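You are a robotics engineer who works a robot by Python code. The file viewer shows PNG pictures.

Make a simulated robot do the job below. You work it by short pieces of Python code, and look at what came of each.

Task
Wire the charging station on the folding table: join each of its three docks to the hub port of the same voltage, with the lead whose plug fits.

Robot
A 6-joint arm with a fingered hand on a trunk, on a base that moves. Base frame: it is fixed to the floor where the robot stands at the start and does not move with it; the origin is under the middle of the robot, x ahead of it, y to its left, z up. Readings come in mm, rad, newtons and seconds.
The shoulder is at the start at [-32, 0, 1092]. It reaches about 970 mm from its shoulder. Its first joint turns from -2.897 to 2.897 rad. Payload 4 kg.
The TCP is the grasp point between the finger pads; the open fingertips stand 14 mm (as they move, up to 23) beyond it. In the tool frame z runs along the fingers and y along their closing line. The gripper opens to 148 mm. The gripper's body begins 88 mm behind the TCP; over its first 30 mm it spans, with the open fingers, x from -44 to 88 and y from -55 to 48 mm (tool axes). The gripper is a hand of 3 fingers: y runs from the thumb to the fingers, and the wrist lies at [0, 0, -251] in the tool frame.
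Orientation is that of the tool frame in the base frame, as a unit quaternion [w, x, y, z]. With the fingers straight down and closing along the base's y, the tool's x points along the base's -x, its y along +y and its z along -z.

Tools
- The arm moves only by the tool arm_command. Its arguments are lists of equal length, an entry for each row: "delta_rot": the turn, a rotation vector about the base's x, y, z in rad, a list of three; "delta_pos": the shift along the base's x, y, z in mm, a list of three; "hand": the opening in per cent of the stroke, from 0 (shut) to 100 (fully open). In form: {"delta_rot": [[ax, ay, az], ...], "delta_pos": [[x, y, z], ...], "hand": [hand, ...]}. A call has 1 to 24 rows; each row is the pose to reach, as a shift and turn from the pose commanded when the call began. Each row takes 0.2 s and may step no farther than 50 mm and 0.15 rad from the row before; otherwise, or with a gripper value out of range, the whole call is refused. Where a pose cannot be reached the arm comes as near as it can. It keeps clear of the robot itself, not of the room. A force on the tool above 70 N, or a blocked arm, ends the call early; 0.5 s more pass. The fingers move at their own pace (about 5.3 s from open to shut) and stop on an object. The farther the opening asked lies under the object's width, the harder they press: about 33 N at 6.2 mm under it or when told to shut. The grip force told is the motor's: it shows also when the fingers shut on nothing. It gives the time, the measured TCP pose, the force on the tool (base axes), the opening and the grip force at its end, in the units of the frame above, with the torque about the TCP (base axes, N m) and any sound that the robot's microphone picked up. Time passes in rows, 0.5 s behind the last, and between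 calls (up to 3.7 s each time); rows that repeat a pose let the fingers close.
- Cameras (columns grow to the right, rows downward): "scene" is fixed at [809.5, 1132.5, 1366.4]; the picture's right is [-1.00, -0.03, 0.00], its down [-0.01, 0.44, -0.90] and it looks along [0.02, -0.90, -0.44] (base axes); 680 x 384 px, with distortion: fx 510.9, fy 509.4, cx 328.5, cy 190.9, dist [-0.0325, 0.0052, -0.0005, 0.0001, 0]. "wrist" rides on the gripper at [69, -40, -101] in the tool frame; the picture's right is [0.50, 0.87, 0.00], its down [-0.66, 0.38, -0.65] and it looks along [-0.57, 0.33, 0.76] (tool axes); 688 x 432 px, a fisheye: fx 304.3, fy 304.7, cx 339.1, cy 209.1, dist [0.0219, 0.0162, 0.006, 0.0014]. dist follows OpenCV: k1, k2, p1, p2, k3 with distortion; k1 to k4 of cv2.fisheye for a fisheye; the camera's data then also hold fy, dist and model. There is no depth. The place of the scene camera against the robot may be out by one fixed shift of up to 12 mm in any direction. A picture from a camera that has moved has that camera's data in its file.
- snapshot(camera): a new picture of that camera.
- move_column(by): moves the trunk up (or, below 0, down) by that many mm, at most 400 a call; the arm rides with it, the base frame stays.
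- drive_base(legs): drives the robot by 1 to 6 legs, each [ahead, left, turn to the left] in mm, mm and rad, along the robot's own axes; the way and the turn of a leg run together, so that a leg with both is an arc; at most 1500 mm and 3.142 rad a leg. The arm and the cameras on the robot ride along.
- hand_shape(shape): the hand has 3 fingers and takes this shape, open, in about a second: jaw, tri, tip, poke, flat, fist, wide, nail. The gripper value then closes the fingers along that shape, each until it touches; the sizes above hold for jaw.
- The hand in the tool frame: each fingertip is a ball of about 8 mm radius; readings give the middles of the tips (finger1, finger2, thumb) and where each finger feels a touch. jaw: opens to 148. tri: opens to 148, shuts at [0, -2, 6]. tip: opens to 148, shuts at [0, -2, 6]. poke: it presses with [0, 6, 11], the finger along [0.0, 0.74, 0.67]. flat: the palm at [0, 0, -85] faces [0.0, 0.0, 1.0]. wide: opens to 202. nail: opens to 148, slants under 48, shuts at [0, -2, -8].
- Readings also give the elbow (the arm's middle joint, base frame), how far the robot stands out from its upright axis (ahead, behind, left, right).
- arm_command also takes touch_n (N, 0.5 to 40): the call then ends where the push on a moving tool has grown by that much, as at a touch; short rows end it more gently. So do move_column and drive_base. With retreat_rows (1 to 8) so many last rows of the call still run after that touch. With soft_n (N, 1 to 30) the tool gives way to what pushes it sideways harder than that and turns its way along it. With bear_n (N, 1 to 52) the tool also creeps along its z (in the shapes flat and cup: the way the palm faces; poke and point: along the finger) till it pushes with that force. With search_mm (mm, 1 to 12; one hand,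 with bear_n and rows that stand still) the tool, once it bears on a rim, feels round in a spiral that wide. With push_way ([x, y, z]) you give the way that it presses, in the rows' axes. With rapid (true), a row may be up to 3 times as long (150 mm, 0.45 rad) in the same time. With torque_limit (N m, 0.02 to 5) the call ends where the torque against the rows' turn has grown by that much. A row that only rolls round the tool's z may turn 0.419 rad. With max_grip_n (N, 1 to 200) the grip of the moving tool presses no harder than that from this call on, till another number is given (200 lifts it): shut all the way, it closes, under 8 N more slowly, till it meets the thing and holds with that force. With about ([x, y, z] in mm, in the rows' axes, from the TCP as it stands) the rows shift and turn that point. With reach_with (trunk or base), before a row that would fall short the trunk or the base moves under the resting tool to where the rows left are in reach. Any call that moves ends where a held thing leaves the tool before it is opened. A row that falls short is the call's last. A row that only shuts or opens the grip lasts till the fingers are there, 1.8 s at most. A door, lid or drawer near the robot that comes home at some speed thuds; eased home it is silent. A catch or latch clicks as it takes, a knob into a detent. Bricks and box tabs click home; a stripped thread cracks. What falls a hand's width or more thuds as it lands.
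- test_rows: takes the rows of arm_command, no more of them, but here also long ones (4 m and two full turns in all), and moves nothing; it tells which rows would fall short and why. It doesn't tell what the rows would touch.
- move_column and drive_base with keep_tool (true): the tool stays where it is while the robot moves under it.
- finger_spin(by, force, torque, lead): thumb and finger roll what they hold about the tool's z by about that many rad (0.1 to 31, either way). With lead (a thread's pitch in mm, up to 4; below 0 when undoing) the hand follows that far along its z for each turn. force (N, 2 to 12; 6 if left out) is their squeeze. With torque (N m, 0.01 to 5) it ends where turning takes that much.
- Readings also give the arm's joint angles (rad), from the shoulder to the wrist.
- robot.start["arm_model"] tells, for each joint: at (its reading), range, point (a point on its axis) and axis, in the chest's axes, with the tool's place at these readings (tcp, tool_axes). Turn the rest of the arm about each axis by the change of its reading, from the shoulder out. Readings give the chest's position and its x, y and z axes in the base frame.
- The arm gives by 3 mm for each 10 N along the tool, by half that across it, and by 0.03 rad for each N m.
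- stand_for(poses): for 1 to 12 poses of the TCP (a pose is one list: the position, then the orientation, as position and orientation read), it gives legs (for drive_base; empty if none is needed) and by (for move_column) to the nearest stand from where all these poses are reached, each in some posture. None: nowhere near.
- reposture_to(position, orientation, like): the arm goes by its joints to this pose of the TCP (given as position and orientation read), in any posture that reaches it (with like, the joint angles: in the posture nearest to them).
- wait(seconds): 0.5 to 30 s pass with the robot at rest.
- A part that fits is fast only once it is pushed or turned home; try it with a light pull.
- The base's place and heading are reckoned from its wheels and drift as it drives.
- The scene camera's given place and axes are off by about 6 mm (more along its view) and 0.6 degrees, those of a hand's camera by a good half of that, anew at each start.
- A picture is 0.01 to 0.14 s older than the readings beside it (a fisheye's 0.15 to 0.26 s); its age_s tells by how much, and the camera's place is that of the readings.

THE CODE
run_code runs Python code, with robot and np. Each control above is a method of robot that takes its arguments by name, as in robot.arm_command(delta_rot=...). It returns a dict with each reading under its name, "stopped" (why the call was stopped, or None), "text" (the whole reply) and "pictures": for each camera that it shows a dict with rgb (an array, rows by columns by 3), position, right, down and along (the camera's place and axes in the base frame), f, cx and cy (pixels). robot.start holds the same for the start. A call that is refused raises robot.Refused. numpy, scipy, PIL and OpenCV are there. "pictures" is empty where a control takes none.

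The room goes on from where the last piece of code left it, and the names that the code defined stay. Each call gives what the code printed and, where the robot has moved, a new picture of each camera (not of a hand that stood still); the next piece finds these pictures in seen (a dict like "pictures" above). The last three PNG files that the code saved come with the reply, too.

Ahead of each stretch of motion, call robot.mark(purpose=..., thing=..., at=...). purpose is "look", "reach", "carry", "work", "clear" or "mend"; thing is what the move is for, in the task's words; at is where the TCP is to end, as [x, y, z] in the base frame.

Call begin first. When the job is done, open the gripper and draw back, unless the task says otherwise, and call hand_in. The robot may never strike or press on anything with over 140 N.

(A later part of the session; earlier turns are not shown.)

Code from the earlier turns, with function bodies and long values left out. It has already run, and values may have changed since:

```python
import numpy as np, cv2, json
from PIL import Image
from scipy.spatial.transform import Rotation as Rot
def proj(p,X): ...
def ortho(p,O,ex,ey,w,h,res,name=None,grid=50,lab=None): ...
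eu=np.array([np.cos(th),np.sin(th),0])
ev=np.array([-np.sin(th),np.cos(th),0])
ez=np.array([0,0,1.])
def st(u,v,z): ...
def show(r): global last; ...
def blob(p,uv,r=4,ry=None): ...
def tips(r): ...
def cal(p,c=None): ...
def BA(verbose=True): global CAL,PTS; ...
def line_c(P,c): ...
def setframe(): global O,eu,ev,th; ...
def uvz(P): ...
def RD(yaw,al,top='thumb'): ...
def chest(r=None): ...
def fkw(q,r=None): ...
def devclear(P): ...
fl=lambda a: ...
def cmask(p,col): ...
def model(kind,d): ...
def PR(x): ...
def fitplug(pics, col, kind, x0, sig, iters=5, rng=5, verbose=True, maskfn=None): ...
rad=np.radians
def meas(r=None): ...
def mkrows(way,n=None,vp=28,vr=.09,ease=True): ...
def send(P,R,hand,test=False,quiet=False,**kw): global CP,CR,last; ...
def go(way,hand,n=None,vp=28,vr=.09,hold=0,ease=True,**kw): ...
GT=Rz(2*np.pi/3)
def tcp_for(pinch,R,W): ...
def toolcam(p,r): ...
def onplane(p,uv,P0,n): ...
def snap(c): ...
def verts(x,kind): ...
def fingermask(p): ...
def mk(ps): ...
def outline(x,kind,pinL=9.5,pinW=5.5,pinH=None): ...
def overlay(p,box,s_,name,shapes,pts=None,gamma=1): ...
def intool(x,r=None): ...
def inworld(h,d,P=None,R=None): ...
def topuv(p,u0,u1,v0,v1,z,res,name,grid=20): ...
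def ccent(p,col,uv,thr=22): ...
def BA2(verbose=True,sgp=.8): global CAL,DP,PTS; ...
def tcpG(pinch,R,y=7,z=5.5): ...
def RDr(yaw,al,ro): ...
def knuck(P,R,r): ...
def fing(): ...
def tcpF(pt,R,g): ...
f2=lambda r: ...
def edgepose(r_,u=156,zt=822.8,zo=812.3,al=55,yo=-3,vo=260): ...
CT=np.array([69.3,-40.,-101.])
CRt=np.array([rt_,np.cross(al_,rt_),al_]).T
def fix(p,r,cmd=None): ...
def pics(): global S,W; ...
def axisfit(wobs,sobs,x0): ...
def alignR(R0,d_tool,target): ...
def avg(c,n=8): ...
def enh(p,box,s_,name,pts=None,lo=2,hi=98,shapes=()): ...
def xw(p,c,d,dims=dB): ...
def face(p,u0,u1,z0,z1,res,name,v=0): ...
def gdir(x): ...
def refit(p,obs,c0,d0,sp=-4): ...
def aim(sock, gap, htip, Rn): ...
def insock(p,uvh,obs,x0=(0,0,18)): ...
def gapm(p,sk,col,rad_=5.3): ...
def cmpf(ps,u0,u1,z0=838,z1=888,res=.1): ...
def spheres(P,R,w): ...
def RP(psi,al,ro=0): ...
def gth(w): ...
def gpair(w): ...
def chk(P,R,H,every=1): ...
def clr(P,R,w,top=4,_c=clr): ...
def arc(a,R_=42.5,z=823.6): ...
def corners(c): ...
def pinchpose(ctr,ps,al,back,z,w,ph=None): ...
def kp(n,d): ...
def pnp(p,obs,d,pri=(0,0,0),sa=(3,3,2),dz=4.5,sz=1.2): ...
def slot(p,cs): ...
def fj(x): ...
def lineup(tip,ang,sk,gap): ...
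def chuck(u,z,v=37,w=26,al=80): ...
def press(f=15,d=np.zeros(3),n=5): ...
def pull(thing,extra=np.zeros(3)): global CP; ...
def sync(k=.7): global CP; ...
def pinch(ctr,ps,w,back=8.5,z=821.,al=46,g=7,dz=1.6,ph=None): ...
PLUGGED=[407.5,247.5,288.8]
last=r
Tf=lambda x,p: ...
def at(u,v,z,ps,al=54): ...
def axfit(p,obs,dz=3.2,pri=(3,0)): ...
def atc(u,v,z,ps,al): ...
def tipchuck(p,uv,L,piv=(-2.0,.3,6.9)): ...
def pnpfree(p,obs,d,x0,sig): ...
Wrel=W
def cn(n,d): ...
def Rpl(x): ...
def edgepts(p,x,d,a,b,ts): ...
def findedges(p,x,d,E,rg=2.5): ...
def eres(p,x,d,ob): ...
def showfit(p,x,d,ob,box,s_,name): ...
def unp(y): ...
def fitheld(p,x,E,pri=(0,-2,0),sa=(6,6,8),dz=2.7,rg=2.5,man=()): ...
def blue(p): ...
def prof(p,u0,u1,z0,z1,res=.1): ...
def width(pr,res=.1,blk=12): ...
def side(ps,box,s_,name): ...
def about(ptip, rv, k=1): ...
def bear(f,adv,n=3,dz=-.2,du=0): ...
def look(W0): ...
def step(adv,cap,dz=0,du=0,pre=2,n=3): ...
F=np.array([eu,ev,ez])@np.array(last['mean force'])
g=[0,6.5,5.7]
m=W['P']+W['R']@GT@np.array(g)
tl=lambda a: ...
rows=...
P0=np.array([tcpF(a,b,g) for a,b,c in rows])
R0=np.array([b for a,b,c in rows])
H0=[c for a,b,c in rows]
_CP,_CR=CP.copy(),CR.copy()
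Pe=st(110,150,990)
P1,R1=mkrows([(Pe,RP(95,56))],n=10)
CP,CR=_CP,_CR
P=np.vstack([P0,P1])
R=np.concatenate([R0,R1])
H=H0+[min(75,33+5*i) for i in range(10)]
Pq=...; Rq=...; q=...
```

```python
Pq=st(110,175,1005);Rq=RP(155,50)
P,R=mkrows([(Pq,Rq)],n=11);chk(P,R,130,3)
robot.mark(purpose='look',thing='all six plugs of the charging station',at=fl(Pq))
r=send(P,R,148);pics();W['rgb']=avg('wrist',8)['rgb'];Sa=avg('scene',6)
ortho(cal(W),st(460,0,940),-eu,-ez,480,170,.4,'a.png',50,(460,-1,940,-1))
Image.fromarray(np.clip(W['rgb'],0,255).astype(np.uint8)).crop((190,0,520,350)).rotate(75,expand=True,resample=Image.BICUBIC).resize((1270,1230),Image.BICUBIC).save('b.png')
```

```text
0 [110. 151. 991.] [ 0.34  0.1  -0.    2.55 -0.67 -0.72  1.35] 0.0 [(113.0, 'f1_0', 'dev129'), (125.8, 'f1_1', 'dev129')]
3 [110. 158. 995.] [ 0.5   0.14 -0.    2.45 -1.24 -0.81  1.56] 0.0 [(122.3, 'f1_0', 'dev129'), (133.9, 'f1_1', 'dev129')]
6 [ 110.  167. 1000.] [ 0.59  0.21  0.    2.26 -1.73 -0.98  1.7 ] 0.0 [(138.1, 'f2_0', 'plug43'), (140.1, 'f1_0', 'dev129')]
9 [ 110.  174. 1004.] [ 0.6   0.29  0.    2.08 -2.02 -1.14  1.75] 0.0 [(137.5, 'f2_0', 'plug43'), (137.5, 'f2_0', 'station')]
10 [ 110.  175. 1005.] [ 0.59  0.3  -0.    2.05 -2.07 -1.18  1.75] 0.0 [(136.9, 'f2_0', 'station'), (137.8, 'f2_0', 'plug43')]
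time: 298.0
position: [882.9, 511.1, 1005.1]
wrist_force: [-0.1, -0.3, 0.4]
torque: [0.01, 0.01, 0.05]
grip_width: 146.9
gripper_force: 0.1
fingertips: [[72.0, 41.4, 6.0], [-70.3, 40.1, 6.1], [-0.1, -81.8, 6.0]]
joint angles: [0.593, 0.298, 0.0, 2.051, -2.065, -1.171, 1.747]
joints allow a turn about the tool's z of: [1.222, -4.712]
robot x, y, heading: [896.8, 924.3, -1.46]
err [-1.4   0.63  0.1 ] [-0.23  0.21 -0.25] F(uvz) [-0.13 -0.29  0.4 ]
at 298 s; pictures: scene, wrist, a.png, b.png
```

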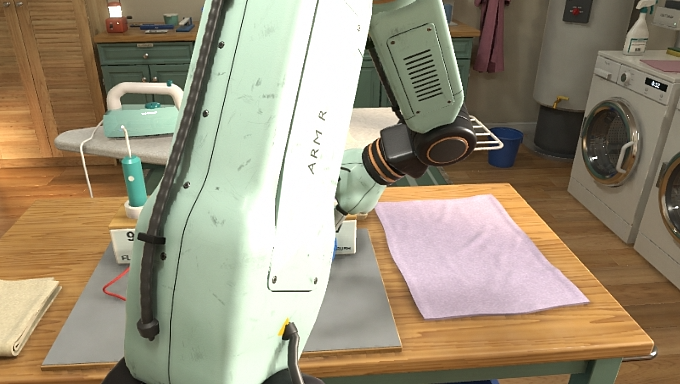

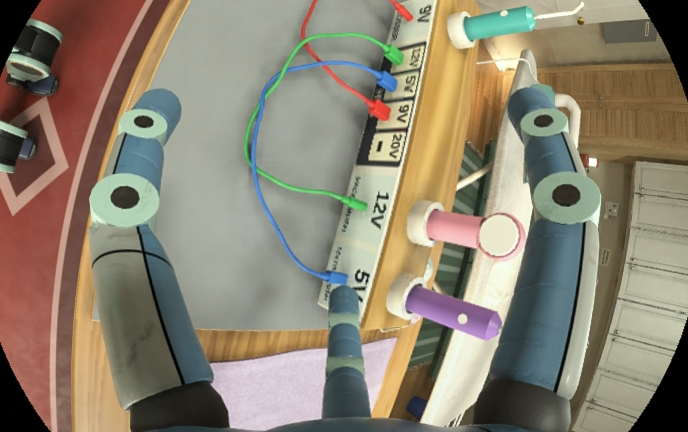

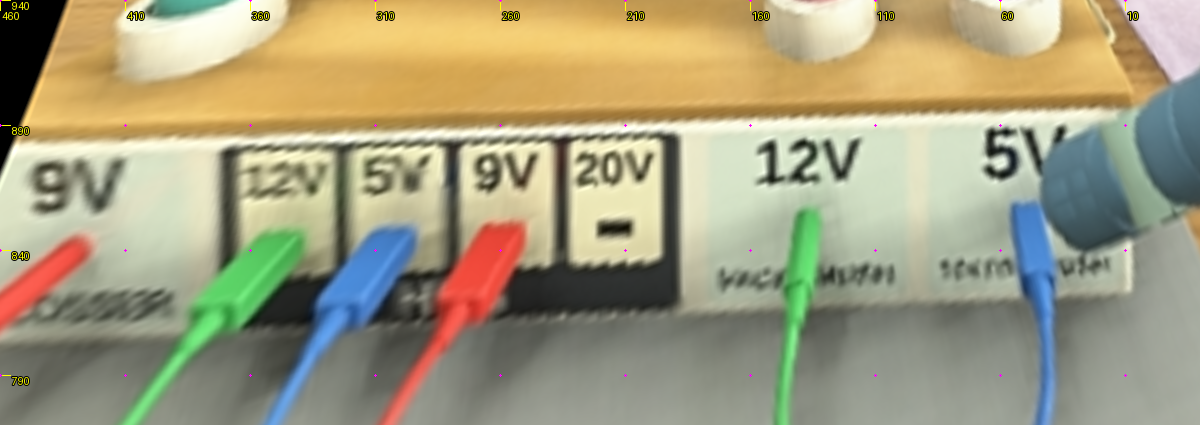

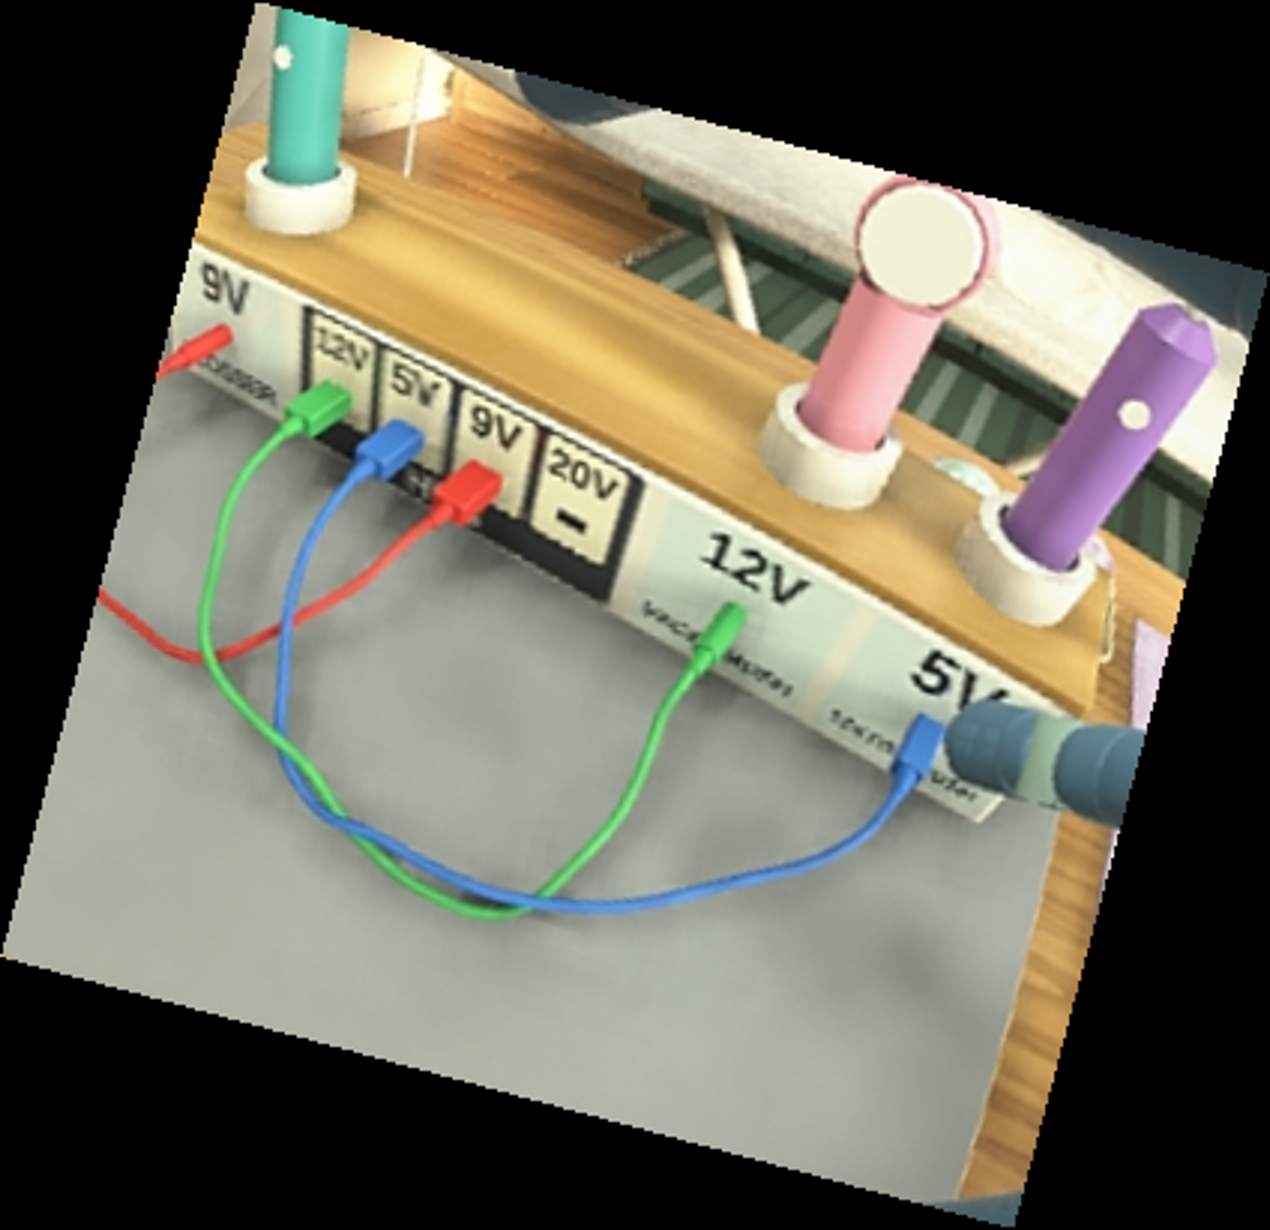

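Request:
hand_in()

```text
Handed in.
```

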